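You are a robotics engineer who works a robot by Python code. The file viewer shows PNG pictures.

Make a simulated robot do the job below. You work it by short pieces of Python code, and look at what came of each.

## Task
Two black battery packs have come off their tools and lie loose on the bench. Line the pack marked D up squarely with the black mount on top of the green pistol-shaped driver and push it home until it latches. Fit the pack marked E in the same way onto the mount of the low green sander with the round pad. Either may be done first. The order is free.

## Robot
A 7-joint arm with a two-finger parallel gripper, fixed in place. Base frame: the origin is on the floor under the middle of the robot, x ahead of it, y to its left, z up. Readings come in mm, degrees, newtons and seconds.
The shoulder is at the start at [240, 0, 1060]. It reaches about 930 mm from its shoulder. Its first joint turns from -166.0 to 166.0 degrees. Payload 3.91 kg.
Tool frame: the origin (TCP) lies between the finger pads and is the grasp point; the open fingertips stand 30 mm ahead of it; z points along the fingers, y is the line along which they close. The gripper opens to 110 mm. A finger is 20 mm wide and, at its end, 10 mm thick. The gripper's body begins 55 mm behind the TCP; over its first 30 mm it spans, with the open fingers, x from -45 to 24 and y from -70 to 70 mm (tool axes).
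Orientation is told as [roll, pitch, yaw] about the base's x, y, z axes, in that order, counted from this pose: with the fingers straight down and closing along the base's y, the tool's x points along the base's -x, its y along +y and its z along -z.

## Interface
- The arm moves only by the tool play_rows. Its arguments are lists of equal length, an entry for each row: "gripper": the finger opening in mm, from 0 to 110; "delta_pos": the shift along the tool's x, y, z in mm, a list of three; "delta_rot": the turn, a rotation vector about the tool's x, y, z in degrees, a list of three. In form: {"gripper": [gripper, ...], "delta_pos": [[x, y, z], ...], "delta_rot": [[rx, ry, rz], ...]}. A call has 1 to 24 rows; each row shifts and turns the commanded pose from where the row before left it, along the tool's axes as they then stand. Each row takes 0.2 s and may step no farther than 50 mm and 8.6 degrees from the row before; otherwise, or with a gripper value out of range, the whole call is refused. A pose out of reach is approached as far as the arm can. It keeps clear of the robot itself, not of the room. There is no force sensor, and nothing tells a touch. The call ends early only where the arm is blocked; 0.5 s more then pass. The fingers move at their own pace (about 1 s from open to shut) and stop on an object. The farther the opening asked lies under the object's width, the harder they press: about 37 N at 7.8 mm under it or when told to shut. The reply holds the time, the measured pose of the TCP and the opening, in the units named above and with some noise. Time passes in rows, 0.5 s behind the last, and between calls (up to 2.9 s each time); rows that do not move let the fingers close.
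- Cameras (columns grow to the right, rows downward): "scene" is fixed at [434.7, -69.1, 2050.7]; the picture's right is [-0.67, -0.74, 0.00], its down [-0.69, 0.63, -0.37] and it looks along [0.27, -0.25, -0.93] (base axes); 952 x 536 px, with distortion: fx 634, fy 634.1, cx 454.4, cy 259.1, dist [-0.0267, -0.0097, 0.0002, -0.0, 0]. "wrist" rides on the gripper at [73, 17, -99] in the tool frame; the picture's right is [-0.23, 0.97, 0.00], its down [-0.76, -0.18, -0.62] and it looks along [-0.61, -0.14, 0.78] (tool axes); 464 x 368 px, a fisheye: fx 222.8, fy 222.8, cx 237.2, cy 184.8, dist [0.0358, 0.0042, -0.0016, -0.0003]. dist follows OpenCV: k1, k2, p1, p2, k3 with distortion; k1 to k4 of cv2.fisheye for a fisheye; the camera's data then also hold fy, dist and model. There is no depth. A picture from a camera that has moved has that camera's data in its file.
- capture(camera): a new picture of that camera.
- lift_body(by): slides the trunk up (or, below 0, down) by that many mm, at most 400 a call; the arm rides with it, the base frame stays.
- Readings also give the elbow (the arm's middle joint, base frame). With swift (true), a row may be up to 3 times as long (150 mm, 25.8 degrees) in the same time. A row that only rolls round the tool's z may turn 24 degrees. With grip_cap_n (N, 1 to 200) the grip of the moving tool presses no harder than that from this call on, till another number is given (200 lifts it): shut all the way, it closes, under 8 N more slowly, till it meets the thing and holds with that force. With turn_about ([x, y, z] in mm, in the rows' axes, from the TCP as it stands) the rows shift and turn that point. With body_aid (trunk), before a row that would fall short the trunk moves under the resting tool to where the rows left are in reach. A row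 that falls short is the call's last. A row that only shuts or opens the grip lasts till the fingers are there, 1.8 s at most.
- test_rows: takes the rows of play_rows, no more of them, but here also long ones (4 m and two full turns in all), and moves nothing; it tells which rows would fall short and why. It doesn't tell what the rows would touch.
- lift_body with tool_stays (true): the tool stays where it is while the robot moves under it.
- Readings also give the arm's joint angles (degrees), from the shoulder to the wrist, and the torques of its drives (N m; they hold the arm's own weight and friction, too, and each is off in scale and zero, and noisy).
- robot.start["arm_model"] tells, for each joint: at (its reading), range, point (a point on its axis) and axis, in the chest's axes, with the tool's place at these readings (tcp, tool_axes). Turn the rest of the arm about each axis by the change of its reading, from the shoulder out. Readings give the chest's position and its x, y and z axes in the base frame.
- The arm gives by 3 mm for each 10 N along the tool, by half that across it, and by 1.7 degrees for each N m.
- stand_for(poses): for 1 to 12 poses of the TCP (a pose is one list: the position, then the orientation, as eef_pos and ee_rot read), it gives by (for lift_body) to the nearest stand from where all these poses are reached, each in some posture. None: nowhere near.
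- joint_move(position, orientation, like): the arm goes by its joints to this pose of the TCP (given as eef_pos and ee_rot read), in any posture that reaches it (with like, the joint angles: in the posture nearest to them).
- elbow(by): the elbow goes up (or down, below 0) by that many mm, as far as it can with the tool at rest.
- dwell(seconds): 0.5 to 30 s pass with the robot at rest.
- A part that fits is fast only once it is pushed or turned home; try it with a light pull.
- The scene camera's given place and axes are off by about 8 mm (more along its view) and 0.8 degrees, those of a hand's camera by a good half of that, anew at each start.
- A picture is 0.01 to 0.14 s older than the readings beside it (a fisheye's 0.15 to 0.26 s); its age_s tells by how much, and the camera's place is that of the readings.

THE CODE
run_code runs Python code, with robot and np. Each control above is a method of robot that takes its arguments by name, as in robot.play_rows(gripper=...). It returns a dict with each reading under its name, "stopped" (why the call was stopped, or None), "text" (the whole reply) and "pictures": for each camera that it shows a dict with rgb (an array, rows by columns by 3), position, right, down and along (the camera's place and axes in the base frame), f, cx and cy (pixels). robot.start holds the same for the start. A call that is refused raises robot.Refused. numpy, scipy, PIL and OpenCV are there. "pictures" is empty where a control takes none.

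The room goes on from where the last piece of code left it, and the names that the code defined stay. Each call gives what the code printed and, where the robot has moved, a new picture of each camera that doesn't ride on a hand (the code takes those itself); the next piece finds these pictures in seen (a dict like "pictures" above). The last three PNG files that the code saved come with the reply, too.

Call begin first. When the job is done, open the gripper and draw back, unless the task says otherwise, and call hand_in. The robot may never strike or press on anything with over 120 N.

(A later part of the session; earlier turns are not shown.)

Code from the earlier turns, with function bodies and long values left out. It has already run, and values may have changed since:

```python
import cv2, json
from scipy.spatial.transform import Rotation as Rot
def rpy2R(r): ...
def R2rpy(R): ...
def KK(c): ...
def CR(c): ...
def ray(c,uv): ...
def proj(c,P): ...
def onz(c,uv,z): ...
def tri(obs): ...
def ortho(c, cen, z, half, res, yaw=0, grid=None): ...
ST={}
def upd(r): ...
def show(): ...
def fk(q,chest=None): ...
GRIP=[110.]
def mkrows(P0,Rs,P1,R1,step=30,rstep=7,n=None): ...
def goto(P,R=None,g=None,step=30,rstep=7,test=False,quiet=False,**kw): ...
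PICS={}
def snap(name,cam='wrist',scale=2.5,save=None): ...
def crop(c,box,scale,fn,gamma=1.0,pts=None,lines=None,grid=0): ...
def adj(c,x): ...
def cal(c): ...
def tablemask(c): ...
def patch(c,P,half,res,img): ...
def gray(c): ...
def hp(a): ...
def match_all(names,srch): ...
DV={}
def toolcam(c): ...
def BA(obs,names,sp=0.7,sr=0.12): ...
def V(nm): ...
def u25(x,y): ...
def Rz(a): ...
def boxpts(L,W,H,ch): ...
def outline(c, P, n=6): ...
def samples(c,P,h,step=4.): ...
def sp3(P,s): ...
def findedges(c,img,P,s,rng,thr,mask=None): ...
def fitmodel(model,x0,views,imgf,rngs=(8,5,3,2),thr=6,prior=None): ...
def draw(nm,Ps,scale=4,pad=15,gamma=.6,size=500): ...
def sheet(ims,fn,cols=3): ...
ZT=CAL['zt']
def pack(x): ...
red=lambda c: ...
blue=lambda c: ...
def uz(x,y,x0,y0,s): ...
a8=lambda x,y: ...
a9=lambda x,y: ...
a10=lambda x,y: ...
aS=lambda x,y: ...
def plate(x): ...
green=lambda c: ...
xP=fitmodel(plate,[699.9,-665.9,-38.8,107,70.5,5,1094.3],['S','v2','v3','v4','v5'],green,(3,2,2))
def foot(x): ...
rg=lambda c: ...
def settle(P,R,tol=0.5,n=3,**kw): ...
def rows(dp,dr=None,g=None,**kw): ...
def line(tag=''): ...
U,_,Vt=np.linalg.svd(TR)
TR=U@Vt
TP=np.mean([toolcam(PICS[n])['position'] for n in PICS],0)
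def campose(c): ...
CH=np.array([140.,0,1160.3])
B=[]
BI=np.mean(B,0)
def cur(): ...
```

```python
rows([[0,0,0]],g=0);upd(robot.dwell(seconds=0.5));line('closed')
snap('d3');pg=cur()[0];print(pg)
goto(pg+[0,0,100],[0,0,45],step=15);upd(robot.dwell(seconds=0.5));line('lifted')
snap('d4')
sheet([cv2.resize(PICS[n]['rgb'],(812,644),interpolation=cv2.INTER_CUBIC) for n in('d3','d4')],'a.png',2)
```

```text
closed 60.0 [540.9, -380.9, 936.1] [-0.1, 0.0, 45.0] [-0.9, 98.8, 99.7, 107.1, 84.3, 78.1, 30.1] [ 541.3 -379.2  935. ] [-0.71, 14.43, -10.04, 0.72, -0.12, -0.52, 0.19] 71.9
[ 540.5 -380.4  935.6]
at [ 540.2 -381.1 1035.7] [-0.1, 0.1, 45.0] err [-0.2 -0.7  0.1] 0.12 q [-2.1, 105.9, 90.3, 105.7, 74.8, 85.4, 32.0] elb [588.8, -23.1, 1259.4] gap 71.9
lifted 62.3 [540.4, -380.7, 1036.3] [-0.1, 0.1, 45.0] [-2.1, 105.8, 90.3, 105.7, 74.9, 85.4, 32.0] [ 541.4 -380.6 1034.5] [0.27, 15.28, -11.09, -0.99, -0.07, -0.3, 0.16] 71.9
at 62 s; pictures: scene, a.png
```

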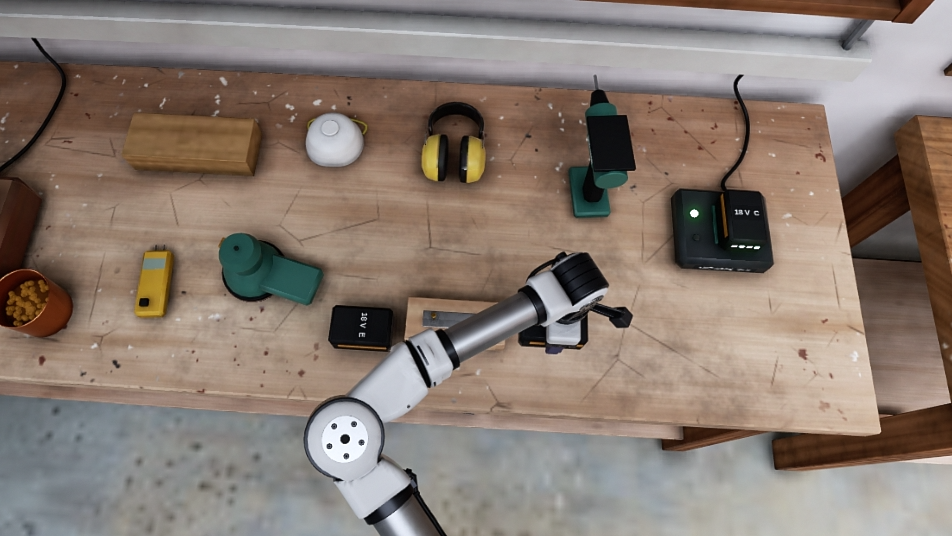

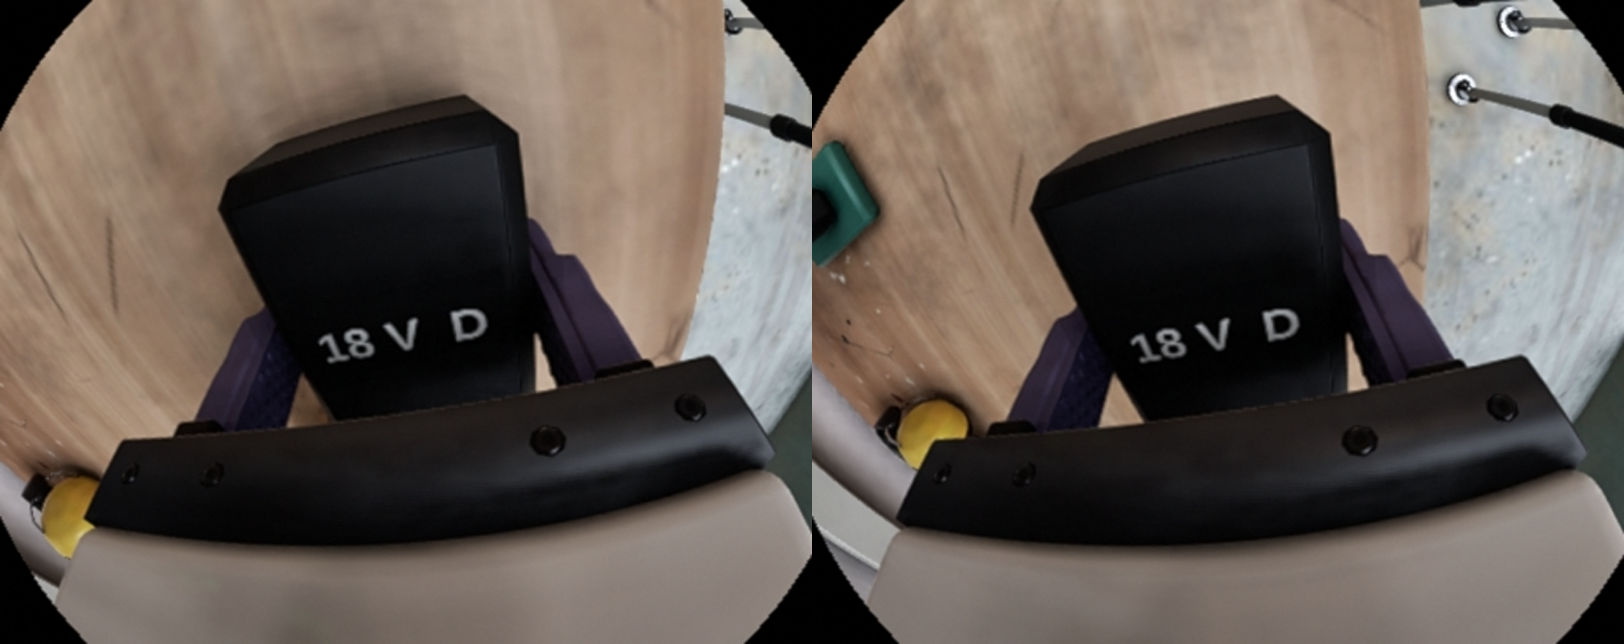

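```python
print(goto([490,-530,1036],[0,0,141],test=True))
goto([490,-530,1036],[0,0,141],step=20,rstep=6)
goto([490,-530,950],[0,0,141],step=15)
upd(robot.dwell(seconds=0.5));line('above')
goto([490,-530,935],[0,0,141],step=3)
upd(robot.dwell(seconds=0.5));line('down')
snap('d5',save='a.png');
```

```text
every row is in reach
at [ 491.  -529.3 1034.8] [0.1, -0.3, 140.8] err [ 1.   0.7 -1.2] 0.33 q [24.6, 110.4, 102.4, 81.4, 67.5, 81.6, -62.9] elb [535.5, -173.6, 1281.9] gap 71.9
at [ 489.3 -529.8  950.8] [0.0, -0.1, 141.3] err [-0.7  0.2  0.8] 0.32 q [25.6, 104.3, 107.7, 83.0, 72.9, 74.9, -65.3] elb [542.2, -183.6, 1238.8] gap 71.9
above 68.2 [489.1, -530.1, 952.1] [0.0, -0.2, 141.3] [25.6, 104.3, 107.6, 83.0, 72.9, 74.9, -65.3] [ 490.4 -529.3  950.4] [0.31, 20.64, -10.56, -1.54, -0.1, -0.31, 0.18] 71.9
at [ 491.  -529.9  935.6] [-0.1, 0.3, 140.7] err [1.  0.1 0.6] 0.38 q [25.7, 103.2, 108.6, 83.1, 74.2, 73.6, -65.1] elb [544.5, -185.1, 1231.0] gap 71.9
down 70.0 [491.4, -530.3, 935.6] [-0.1, 0.2, 140.7] [25.8, 103.2, 108.6, 83.1, 74.2, 73.6, -65.1] [ 491.  -529.4  935.3] [0.02, 19.97, -10.04, -0.76, -0.04, -0.38, 0.13] 71.9
at 70 s; pictures: scene, a.png
```

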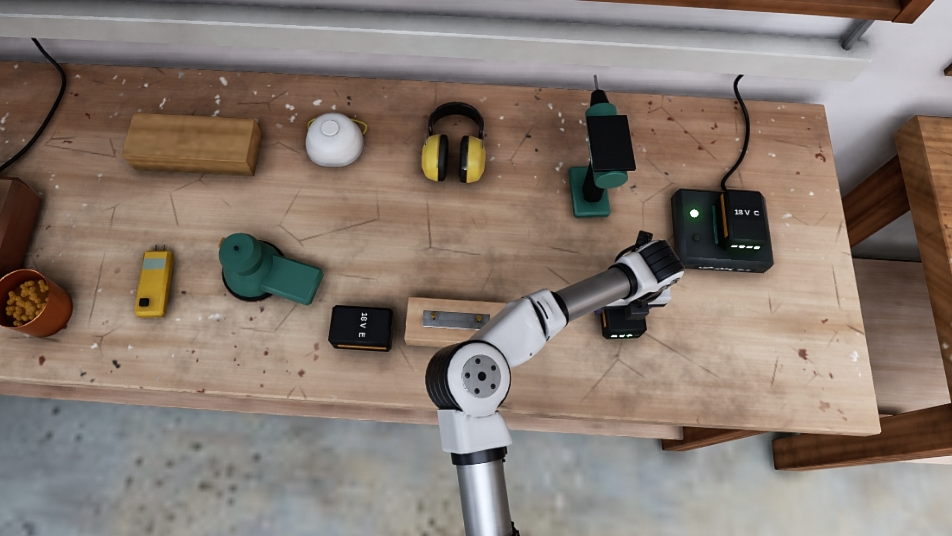

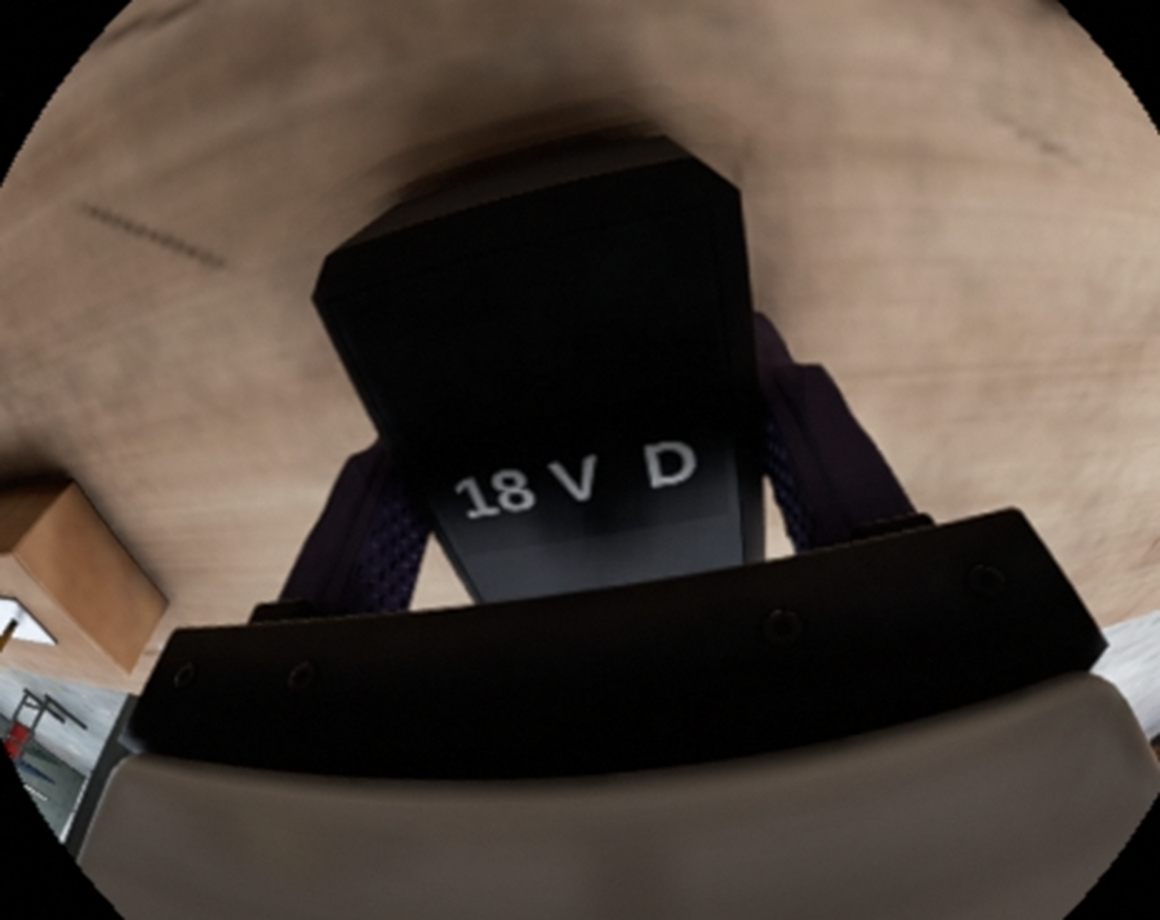

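```python
def tq(n=3):
    T=[]
    for i in range(n): upd(robot.dwell(seconds=0.5));T.append(ST['joint torques'])
    return np.mean(T,0)
def jac():
    p,R,pts,ax=fk(ST['joint angles'],CH)
    return np.cross(ax,(p-pts)/1000.),ax
def force(t,t0):
    Jv,Jw=jac();w=1/np.array([.4,.4,.4,.4,.1,.1,.1])
    A=np.c_[Jv,Jw]*w[:,None];A=np.r_[A,np.diag([0,0,0,1,1,1.])/0.4]
    return -np.linalg.lstsq(A,np.r_[(t-t0)*w,np.zeros(6)],rcond=None)[0]
def wmove(d,n=1,**kw):
    R=cur()[1];return rows([R.T@np.array(d,float)/n]*n,**kw)
t0=tq();print(cur()[0],t0)
for i in range(3):
    wmove([0,0,-1.2]);t=tq(2);print(cur()[0],ST['eef_pos'],t,force(t,t0))
```

```text
[ 490.4 -530.1  935.6] [ 0.1 19.7 -9.9 -1.1 -0.1 -0.3  0.1]
[ 491.2 -529.9  935. ] [491.2, -530.3, 935.6] [ 0.  17.4 -8.2 -0.5 -0.  -0.6  0.2] [-0.2  0.4  5.4  0.2  0.   0. ]
[ 491.1 -530.   935.3] [491.0, -530.1, 935.6] [ 0.3 16.6 -7.7 -1.  -0.2 -0.1  0.3] [-0.7  1.2  6.2 -0.4 -0.2  0.1]
[ 490.4 -529.4  935. ] [490.7, -529.4, 936.3] [ 0.2 15.7 -6.6 -0.2  0.  -0.3  0. ] [ 0.1  0.4  9.1 -0.1  0.2 -0.1]
at 76 s; pictures: scene
```

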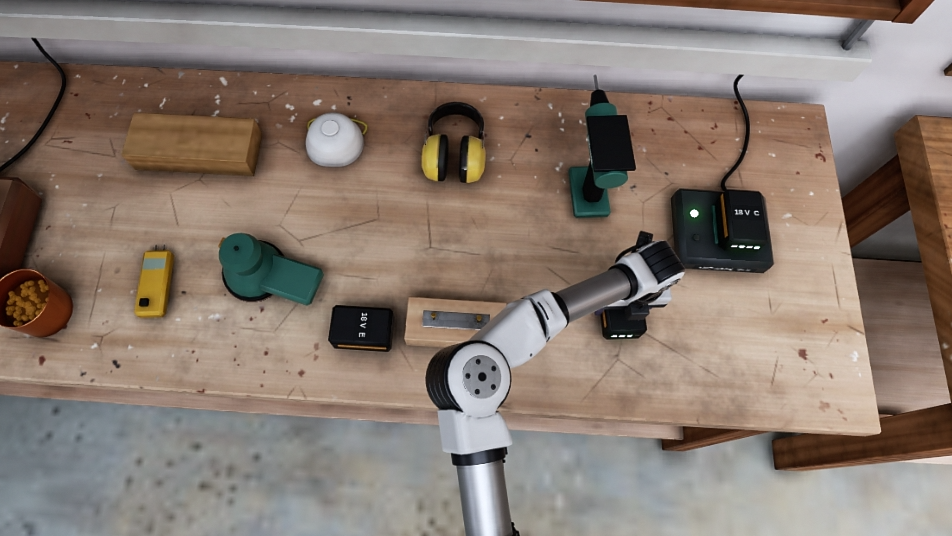

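```python
wmove([0,0,3]);rows([[0,0,0]],g=110);upd(robot.dwell(seconds=0.5));line('open')
goto([490,-530,1030],[0,0,141],step=20)
snap('d6')
goto([480,-520,1040],[0,0,50],rstep=8)
upd(robot.dwell(seconds=0.5));snap('d7')
print(goto([470,-514,1030],[0,-20,-39],test=True))
goto([470,-514,1030],[0,-20,-39],rstep=8)
upd(robot.dwell(seconds=0.5));snap('d8')
xD2=fitmodel(pack,[490.5,-530,-39,110,71.7,49.7,6.2],['d6','d7','d8'],blue,(5,3,2,2))
sheet([draw(n,[pack(xD2)]) for n in ['d6','d7','d8']],'a.png')
```

```text
open 77.6 [490.1, -529.7, 935.4] [0.0, 0.2, 140.6] [25.8, 103.2, 108.7, 83.2, 74.4, 73.4, -65.3] [ 490.1 -531.4  935.1] [0.11, 18.8, -9.16, -1.0, -0.06, -0.28, 0.13] 109.8
at [ 489.9 -529.1 1030.1] [-0.1, 0.0, 141.1] err [-0.1  0.9  0.1] 0.11 q [24.6, 110.0, 102.6, 81.8, 68.1, 81.2, -63.5] elb [540.5, -171.3, 1280.5] gap 109.8
at [ 480.1 -520.4 1038.4] [0.1, 0.0, 49.9] err [ 0.1 -0.4 -1.6] 0.16 q [22.4, 104.9, 94.2, 84.8, 74.7, 87.3, 23.9] elb [550.1, -165.9, 1252.0] gap 109.8
every row is in reach
at [ 468.8 -514.7 1031.4] [0.2, -20.2, -39.1] err [-1.2 -0.7  1.4] 0.23 q [18.2, 107.5, 95.0, 102.4, 93.9, 78.7, 97.1] elb [557.2, -139.9, 1265.4] gap 109.8
[488.2, -529.5, -39.3, 109.3, 71.7, 50.7, 6.0] med 0.27 [107, 120, 124]
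at 86 s; pictures: scene, a.png
```

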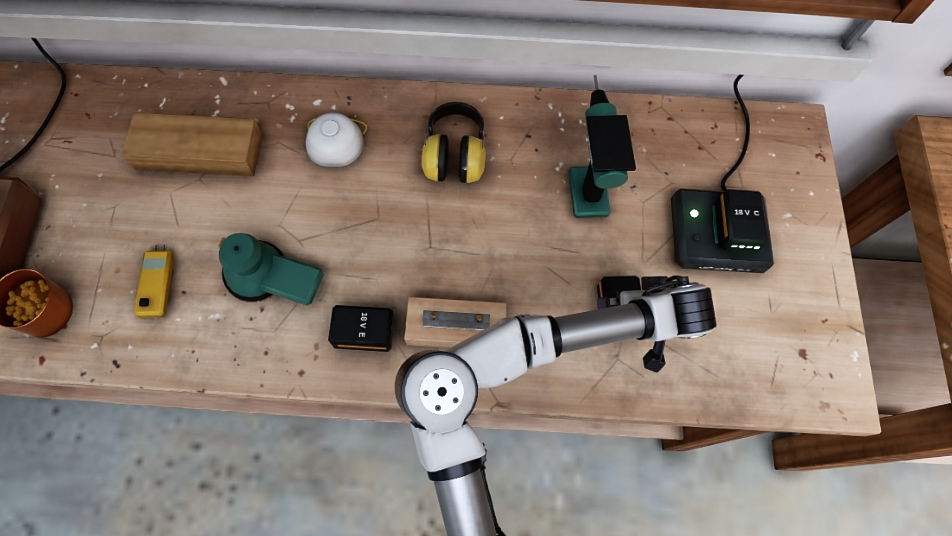

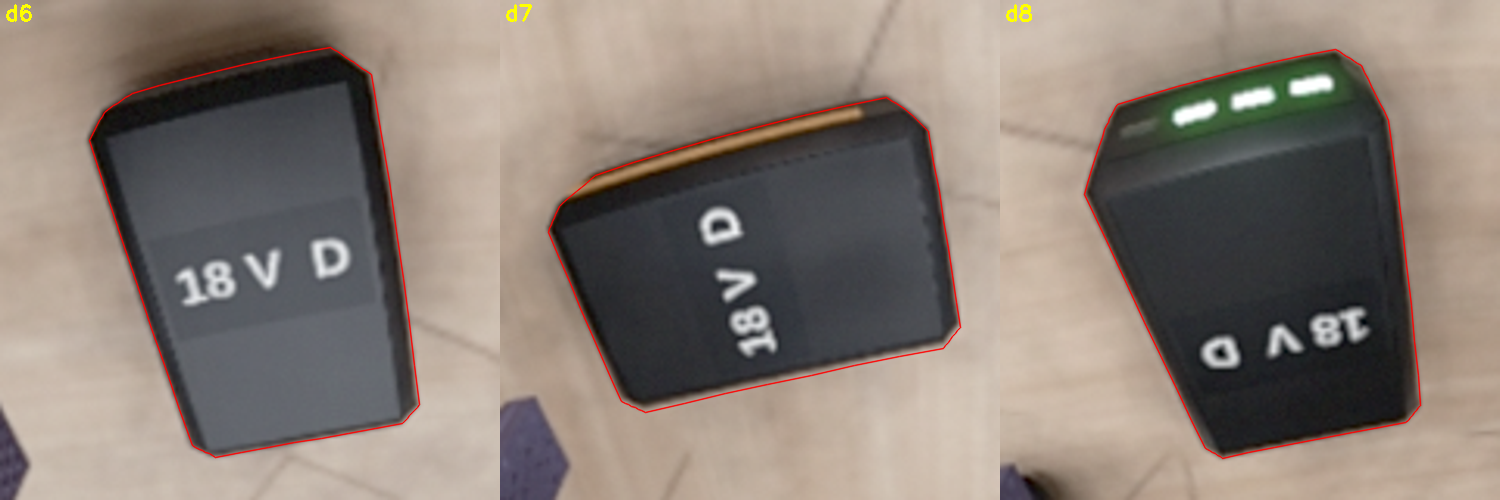

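```python
def testpath(poses):
    P0,Rs=cur();dp=[];dr=[]
    for P,o in poses:
        R=rpy2R(o);a,b=mkrows(P0,Rs,np.array(P,float),R,n=1);dp+=a;dr+=b;P0=np.array(P,float);Rs=R
    return robot.test_rows(gripper=[GRIP[0]]*len(dp),delta_pos=dp,delta_rot=dr)['text']
for th in (35,40,45):
    o=[0,-th,-39]
    print(th,testpath([([488.5,-529.5,1000],o),([488.5,-529.5,934],o),([488.5,-529.5,1170],o),([699,-665.5,1170],o),([699,-665.5,1120],o),([715,-678,1125],o)]))
```

```text
35 would fall short: row 6 (row 6: the arm is stretched; short by 4.0 mm and 0.0 degrees; no clear posture reaches the last pose from here; it does with the tool turned by [-19.0, -23.0, 0.0] degrees about the base axes; with body_aid the robot looks for a place from which the rows are in reach)
40 every row is in reach
45 every row is in reach
at 86 s; pictures: scene
```

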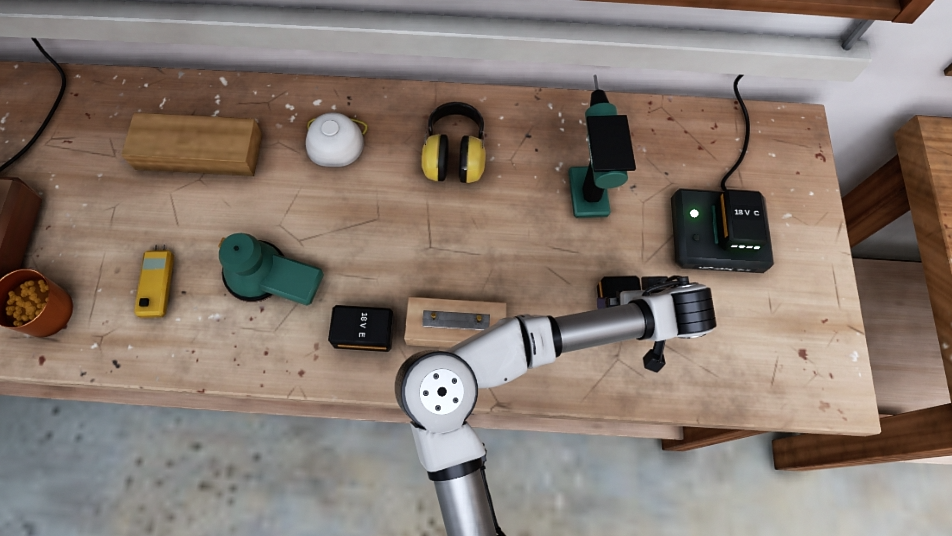

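```python
oD=[0,-40,-39.2];fw=np.array([np.cos(np.radians(-39.1)),np.sin(np.radians(-39.1)),0]);lf=np.array([-fw[1],fw[0],0])
cD=np.array([488.8,-529.5,ZT])
goto(cD-2*fw+[0,0,100],oD,step=20,rstep=6)
upd(robot.dwell(seconds=0.5));snap('d9')
goto(cD-2*fw+[0,0,50],oD,step=10);t0=tq(2)
goto(cD-2*fw+[0,0,35.5],oD,step=5);t=tq(2);print(force(t,t0))
snap('d10',save='b.png')
sheet([draw(n,[pack(xD2)],size=700) for n in ['d9','d10']],'a.png',2)
```

```text
at [ 487.6 -528.1  998. ] [-0.1, -40.2, -39.2] err [ 0.4  0.1 -0.5] 0.22 q [18.9, 107.9, 104.0, 110.7, 119.7, 73.1, 80.3] elb [557.7, -141.8, 1265.7] gap 109.8
at [ 487.7 -528.3  947.7] [-0.2, -40.2, -39.0] err [ 0.4 -0.1 -0.8] 0.22 q [20.5, 103.7, 108.8, 109.8, 125.4, 71.7, 77.1] elb [558.4, -156.2, 1235.6] gap 109.8
at [ 487.1 -528.7  933.8] [-0.2, -40.1, -39.0] err [-0.2 -0.5 -0.2] 0.2 q [21.0, 102.5, 110.1, 109.6, 127.1, 71.3, 76.1] elb [558.4, -154.4, 1229.4] gap 109.8
[ 0.4 -0.6 -0.4  0.   0.  -0. ]
at 92 s; pictures: scene, b.png, a.png
```

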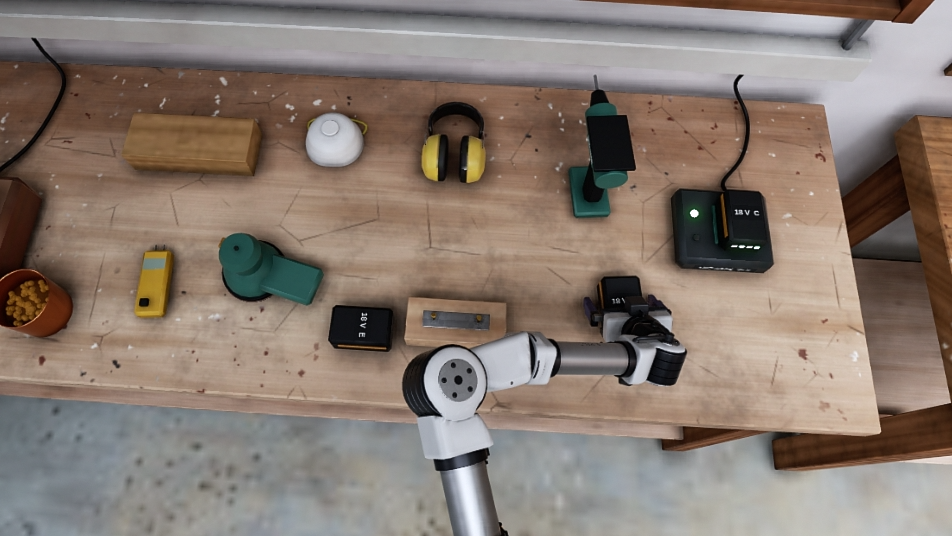

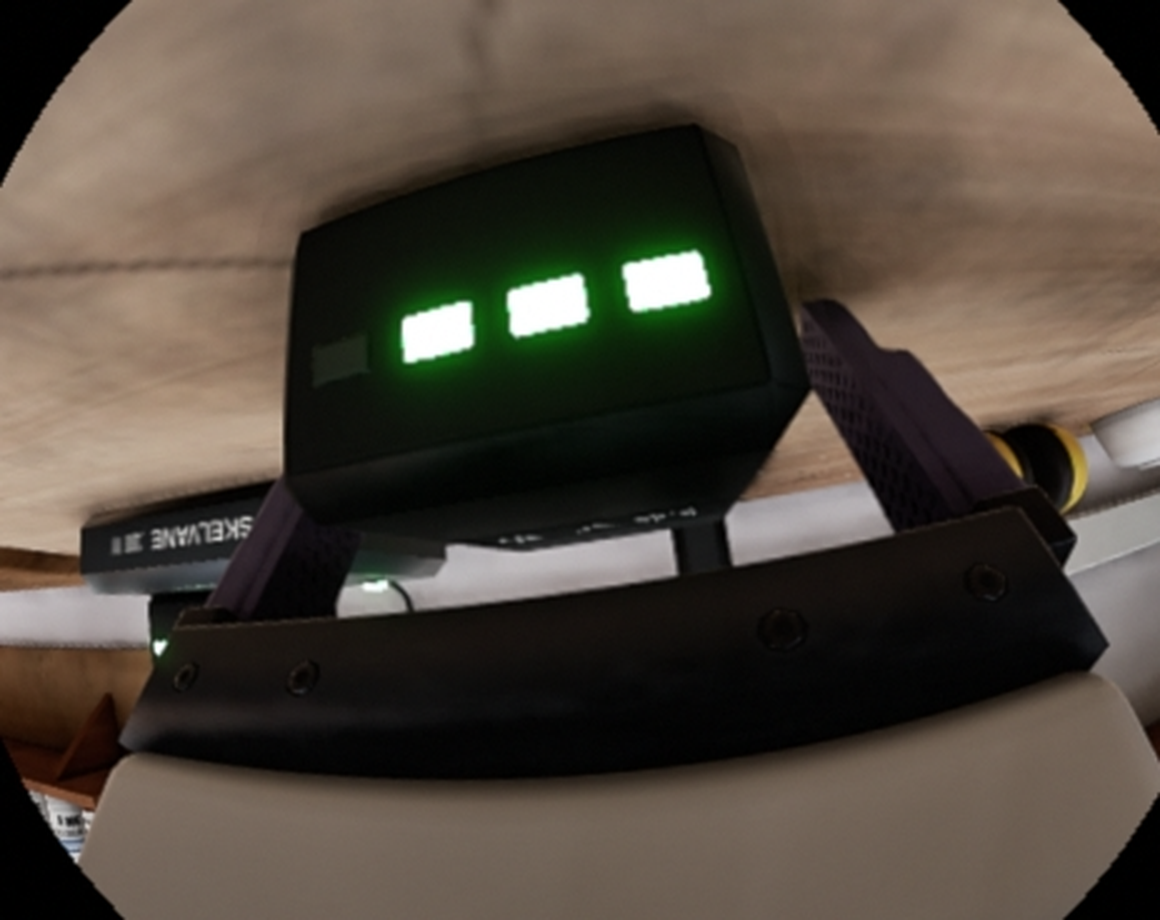

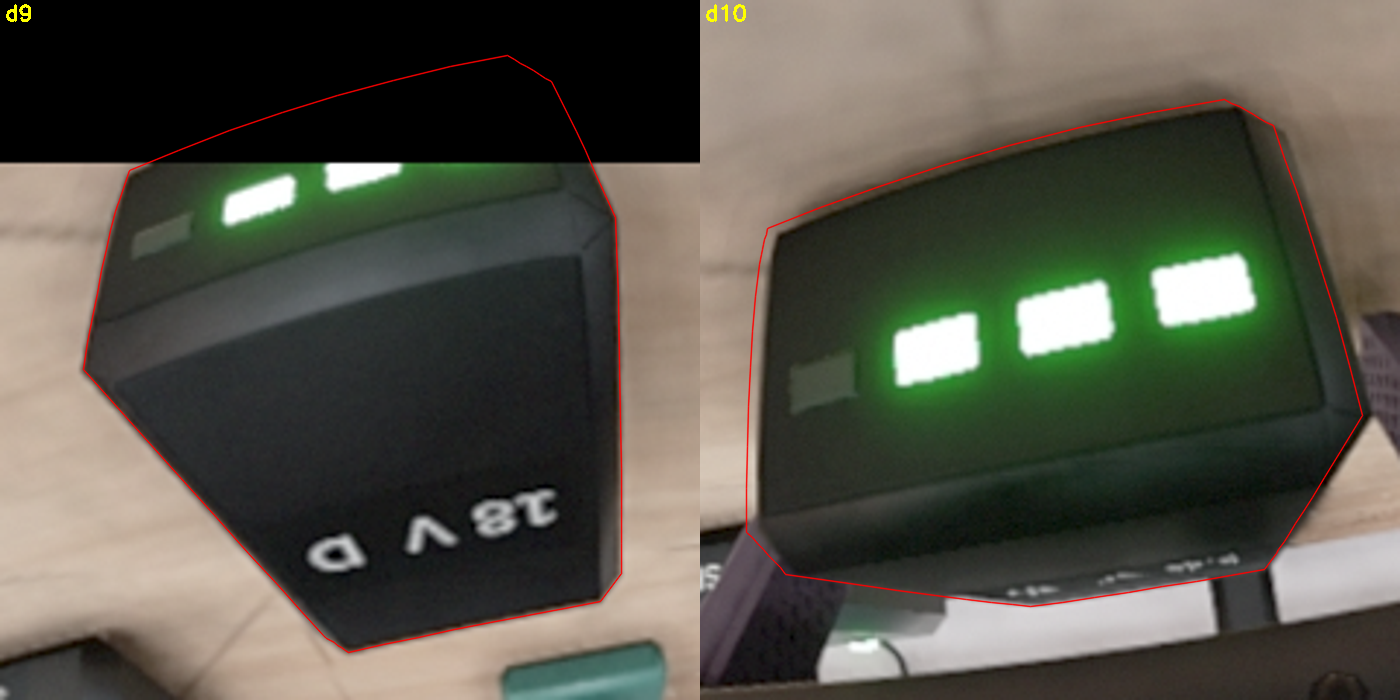

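```python
rows([[0,0,0]],g=0);upd(robot.dwell(seconds=0.5));line('closed')
snap('d11');pg,Rg=cur();print(pg,R2rpy(Rg))
def packfix(x): return pack([x[0],x[1],x[2],109.5,71.5,50,6])+[0,0,x[3]]
x11=fitmodel(packfix,[488.8,-529.5,-39.2,0],['d11'],red,(6,4,3,2),thr=4)
print('cam pose',campose(PICS['d11'])[0])
goto(pg+[0,0,120],oD,step=15);upd(robot.dwell(seconds=0.5));line('lifted')
snap('d12')
sheet([draw('d11',[packfix(x11)],size=700)],'b.png',1)
sheet([cv2.resize(PICS[n]['rgb'],(812,644),interpolation=cv2.INTER_CUBIC) for n in('d11','d12')],'a.png',2)
```

```text
closed 93.6 [487.5, -529.8, 934.3] [0.3, -40.1, -39.4] [21.2, 102.6, 110.2, 109.4, 126.9, 71.5, 76.3] [ 487.5 -529.7  934. ] [-0.46, 15.83, -9.57, 0.19, 0.91, -0.1, 0.02] 71.8
[ 487.4 -529.   933.9] [  0.3 -40.1 -39.4]
[489.1, -529.9, -39.3, 0.2] med 0.24 [163]
cam pose [ 488.2 -529.   934.2]
at [ 487.6 -529.8 1055.2] [0.4, -39.9, -39.4] err [ 0.2 -0.8  1.3] 0.31 q [17.2, 109.2, 96.0, 109.6, 114.4, 78.0, 86.4] elb [557.6, -134.7, 1275.4] gap 71.8
lifted 96.3 [488.3, -530.3, 1054.7] [0.3, -39.9, -39.3] [17.2, 109.2, 96.1, 109.6, 114.5, 77.9, 86.4] [ 486.8 -528.6 1054.9] [0.08, 16.64, -11.21, -1.66, 1.17, -0.2, 0.14] 71.8
at 96 s; pictures: scene, b.png, a.png
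```

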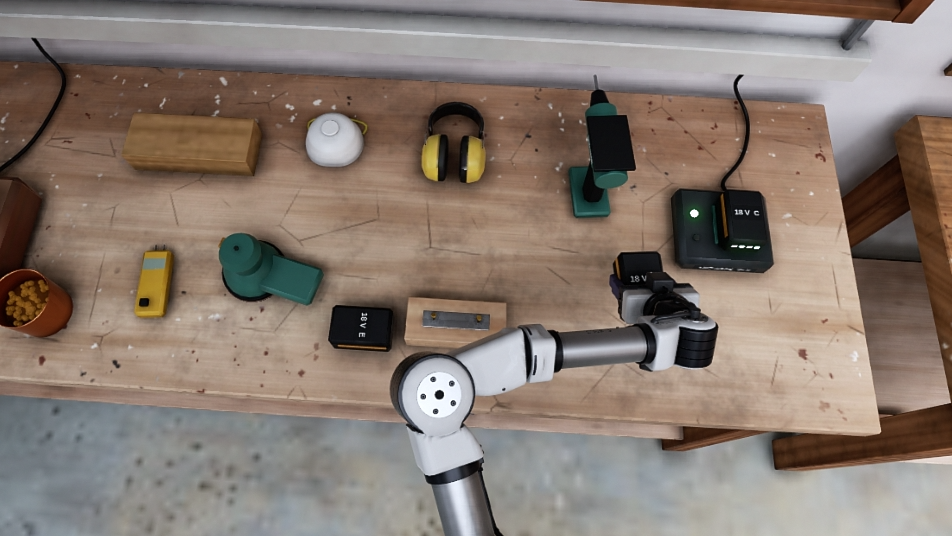

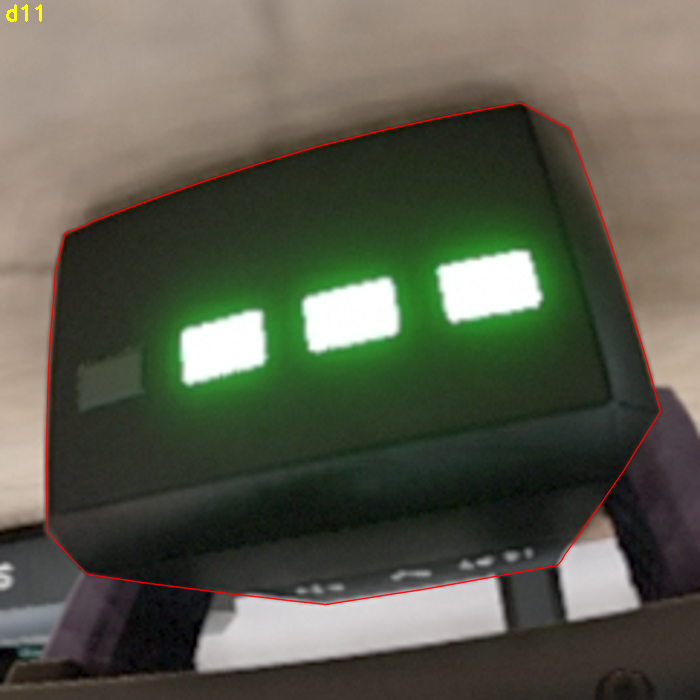

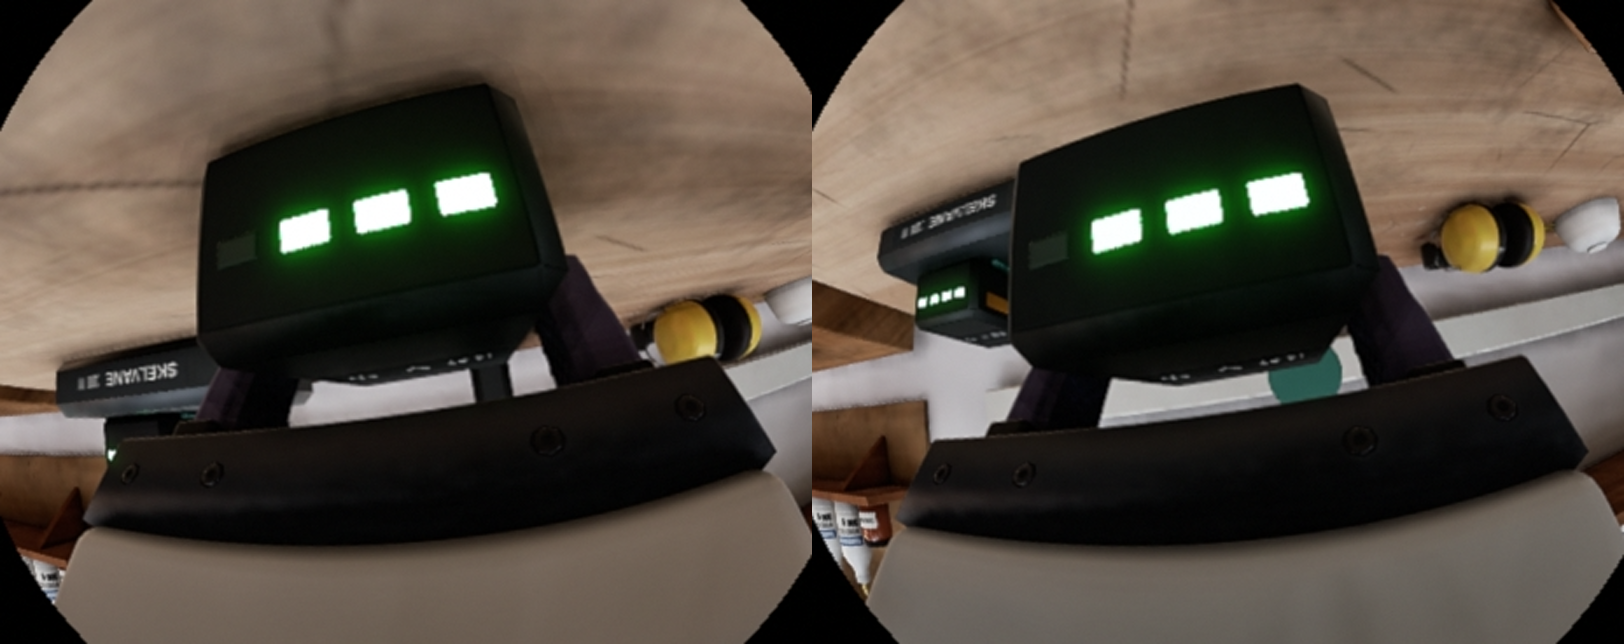

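```python
pgm=(pg+campose(PICS['d11'])[0])/2
HP=Rg.T@(np.array([489.1,-529.9,ZT])-pgm);HR=Rg.T@Rz(-39.3);print(HP)
def tool_for(pb,yaw):
    R=Rz(yaw)@HR.T;return np.array(pb)-R@HP,R
def packnow():
    p,R=cur();return p+R@HP,Rot.from_matrix(R@HR).as_euler('xyz',degrees=True)
def heldpts(c=None):
    p,R=cur() if c is None else campose(c)
    return ((boxpts(109.5,71.5,50,6)+[0,0,25])@HR.T+HP)@R.T+p
seatD=np.array([699.1,-665.5,1095.5]);fw=Rz(-39)[:,0];lf=Rz(-39)[:,1]
goto(*tool_for([495,-530,1140],-39),step=20)
goto(*tool_for(seatD+[0,0,45],-39),step=15)
upd(robot.dwell(seconds=0.5));print(packnow())
goto(*tool_for(seatD+[0,0,20],-39),step=6)
upd(robot.dwell(seconds=0.5));print(packnow())
c=snap('d13');snap('s13','scene')
sheet([draw('d13',[heldpts(c),plate(xP)],size=800,pad=50),draw('s13',[heldpts(c),plate(xP)],size=800,pad=40)],'a.png',2)
```

```text
[21.7 -0.  28.2]
at [ 493.  -527.4 1176.2] [0.3, -39.9, -39.3] err [-0.8  1.7  0.6] 0.33 q [15.6, 110.9, 80.3, 103.7, 106.9, 88.6, 98.3] elb [553.1, -123.8, 1296.1] gap 71.8
at [ 700.  -664.3 1176. ] [-0.1, -39.9, -38.9] err [ 2.2  0.4 -0.1] 0.28 q [39.0, 104.2, 87.5, 37.6, 108.3, 71.3, 139.9] elb [487.2, -246.6, 1252.4] gap 71.8
(array([ 701.1, -665.1, 1140.6]), array([ -0.2,   0.1, -39.1]))
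at [ 698.6 -665.1 1152.1] [0.0, -39.9, -38.9] err [ 0.8 -0.4  1.1] 0.22 q [37.4, 102.6, 88.5, 41.3, 109.2, 70.1, 137.1] elb [497.6, -241.2, 1238.7] gap 71.8
(array([ 699.1, -666.1, 1116.4]), array([ -0.2,   0.2, -39. ]))
at 105 s; pictures: scene, a.png
```

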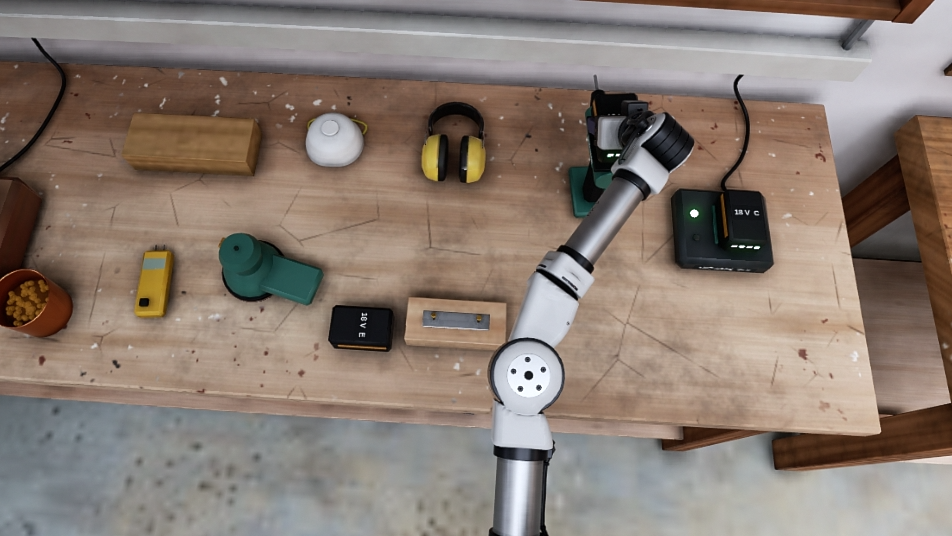

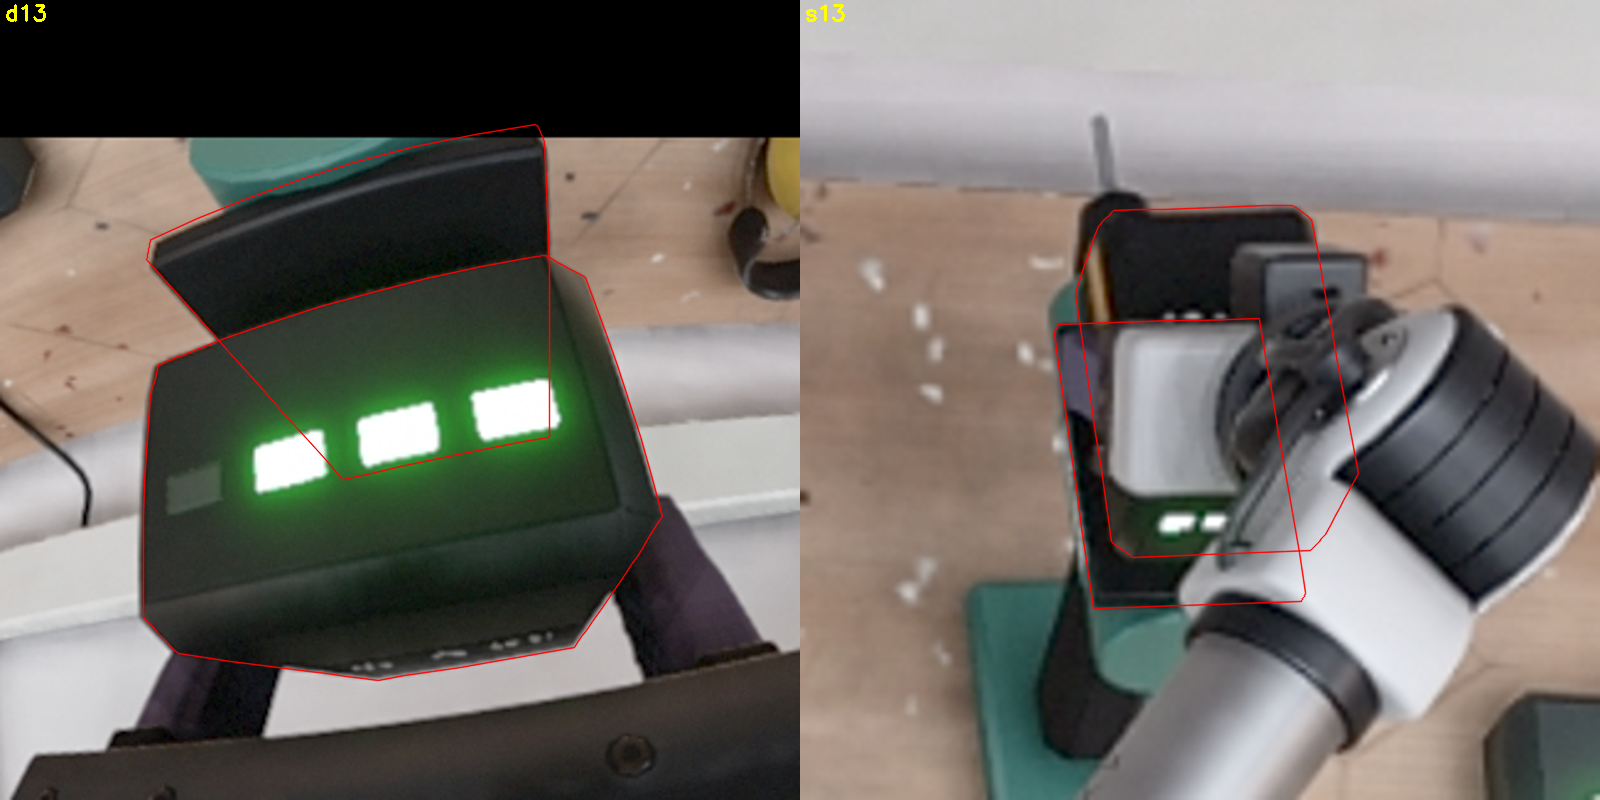

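```python
def stat(t0,tag='',n=2,ref=None):
    t=tq(n);f=force(t,t0);p,e=packnow();ref=seat if ref is None else ref;d=p-ref
    print(tag,'pack f/l/z',np.array([d@fw,d@lf,d[2]]),'rpy',e,'F f/l/z',np.array([f[:3]@fw,f[:3]@lf,f[2]]),'M',np.round([f[3:]@fw,f[3:]@lf,f[5]],2).tolist(),'gap',ST['finger_gap'])
    return f
seat=seatD
goto(*tool_for(seatD+[0,0,12],-39),step=4)
t0=tq(4);stat(t0,'free')
for i in range(9):
    wmove([0,0,-1.5]);f=stat(t0,str(i))
    if f[2]>4: break
c=snap('d14');snap('s14','scene')
sheet([draw('d14',[heldpts(c),plate(xP)],size=800,pad=50),draw('s14',[heldpts(c),plate(xP)],size=800,pad=40)],'a.png',2)
```

```text
at [ 697.9 -665.8 1143. ] [0.7, -40.4, -38.8] err [ 0.1 -1.2 -0. ] 0.66 q [37.2, 102.1, 89.3, 42.4, 110.1, 69.6, 135.5] elb [500.9, -241.6, 1234.6] gap 71.8
free pack f/l/z [ 0.6 -0.9 11.8] rpy [  0.3  -0.4 -38.6] F f/l/z [-0.2  0.2 -0.1] M [-0.0, -0.04, -0.03] gap 71.8
0 pack f/l/z [ 0.6 -0.7 10.4] rpy [  0.3  -0.3 -38.5] F f/l/z [-0.2  0.4 -0.1] M [-0.05, -0.03, -0.1] gap 71.8
1 pack f/l/z [0.4 0.7 8.9] rpy [  0.2  -0.3 -38.5] F f/l/z [ 0.1 -0.2 -0.3] M [0.03, -0.02, -0.02] gap 71.8
2 pack f/l/z [ 0.8 -0.6  6.8] rpy [  0.2  -0.3 -38.5] F f/l/z [ 0.2 -0.  -0.3] M [0.03, -0.0, -0.02] gap 71.8
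3 pack f/l/z [ 0.6 -0.4  6.5] rpy [  0.2  -0.3 -38.5] F f/l/z [ 0.3 -0.   0.1] M [0.0, 0.06, -0.02] gap 71.8
4 pack f/l/z [ 0.7 -0.5  5. ] rpy [  0.2  -0.3 -38.5] F f/l/z [ 0.3 -0.2 -0.1] M [0.02, 0.03, -0.01] gap 71.8
5 pack f/l/z [-0.5 -0.2  3.7] rpy [  0.2  -0.1 -38.5] F f/l/z [-1.4  0.8 -0.5] M [-0.03, -0.01, 0.04] gap 71.8
6 pack f/l/z [-0.7  0.2  2.7] rpy [  0.2  -0.  -38.5] F f/l/z [-1.9  2.   0.7] M [-0.16, 0.01, -0.12] gap 71.8
7 pack f/l/z [-0.6 -0.1  3. ] rpy [  0.   -0.1 -38.6] F f/l/z [0.9 2.4 6.8] M [-0.15, 0.08, -0.07] gap 71.8
at 121 s; pictures: scene, a.png
```

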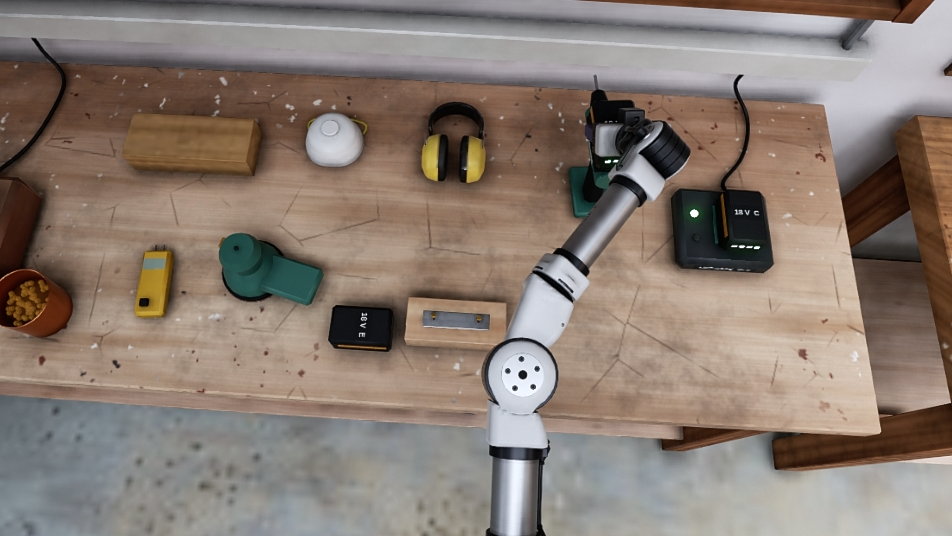

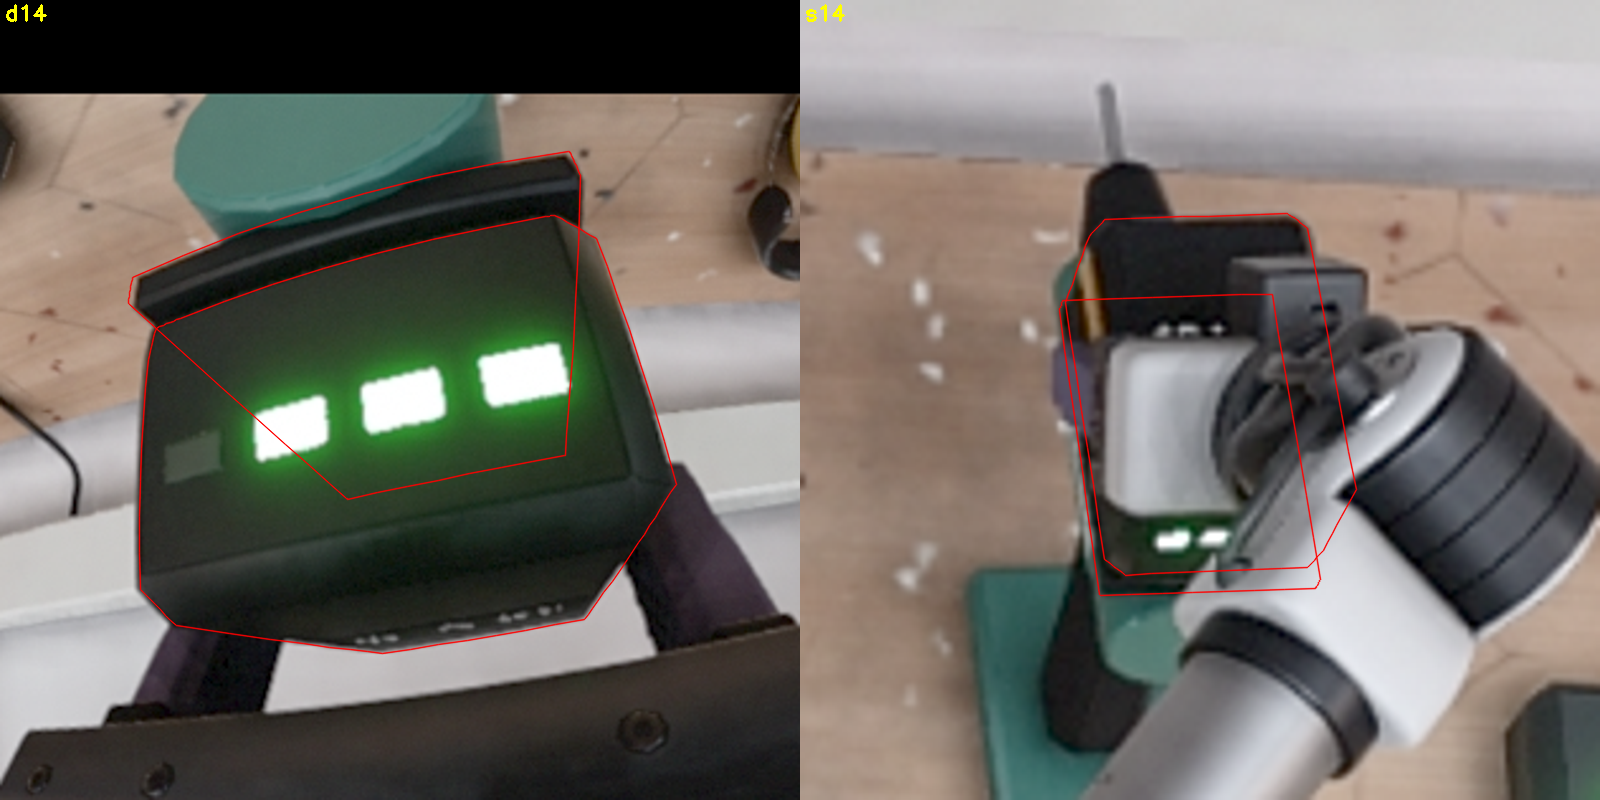

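```python
for i in range(7):
    wmove(np.array([0,0,-1.2])+0.3*fw);f=stat(t0,str(i))
    if f[2]>32 or np.hypot(f[0],f[1])>9: break
c=snap('d15');snap('s15','scene')
sheet([draw('d15',[heldpts(c),plate(xP)],size=800,pad=50),draw('s15',[heldpts(c),plate(xP)],size=800,pad=40)],'a.png',2)
```

```text
0 pack f/l/z [-0.4  0.1  2.1] rpy [  0.1  -0.  -38.5] F f/l/z [-1.9  2.6  8.1] M [-0.13, 0.06, -0.04] gap 71.8
1 pack f/l/z [-0.2  0.5  2.1] rpy [  0.1  -0.1 -38.5] F f/l/z [-1.5  3.1  9.7] M [-0.1, -0.03, -0.07] gap 71.8
2 pack f/l/z [-0.2  0.5  2.1] rpy [  0.1  -0.1 -38.5] F f/l/z [-1.   3.5 11.4] M [-0.11, 0.01, -0.11] gap 71.8
3 pack f/l/z [0.1 0.5 2.2] rpy [  0.1  -0.1 -38.6] F f/l/z [-3.8  3.5 13. ] M [-0.09, 0.07, -0.07] gap 71.8
4 pack f/l/z [0.4 0.8 2.3] rpy [  0.1  -0.1 -38.5] F f/l/z [-2.9  3.7 14.2] M [-0.11, 0.1, -0.09] gap 71.8
5 pack f/l/z [0.3 0.8 1.5] rpy [  0.1  -0.1 -38.5] F f/l/z [-2.6  3.8 16.1] M [-0.12, 0.07, -0.13] gap 71.8
6 pack f/l/z [0.3 0.8 1.5] rpy [  0.1  -0.1 -38.5] F f/l/z [ 0.   1.9 20. ] M [-0.11, 0.21, -0.08] gap 71.8
at 131 s; pictures: scene, a.png
```

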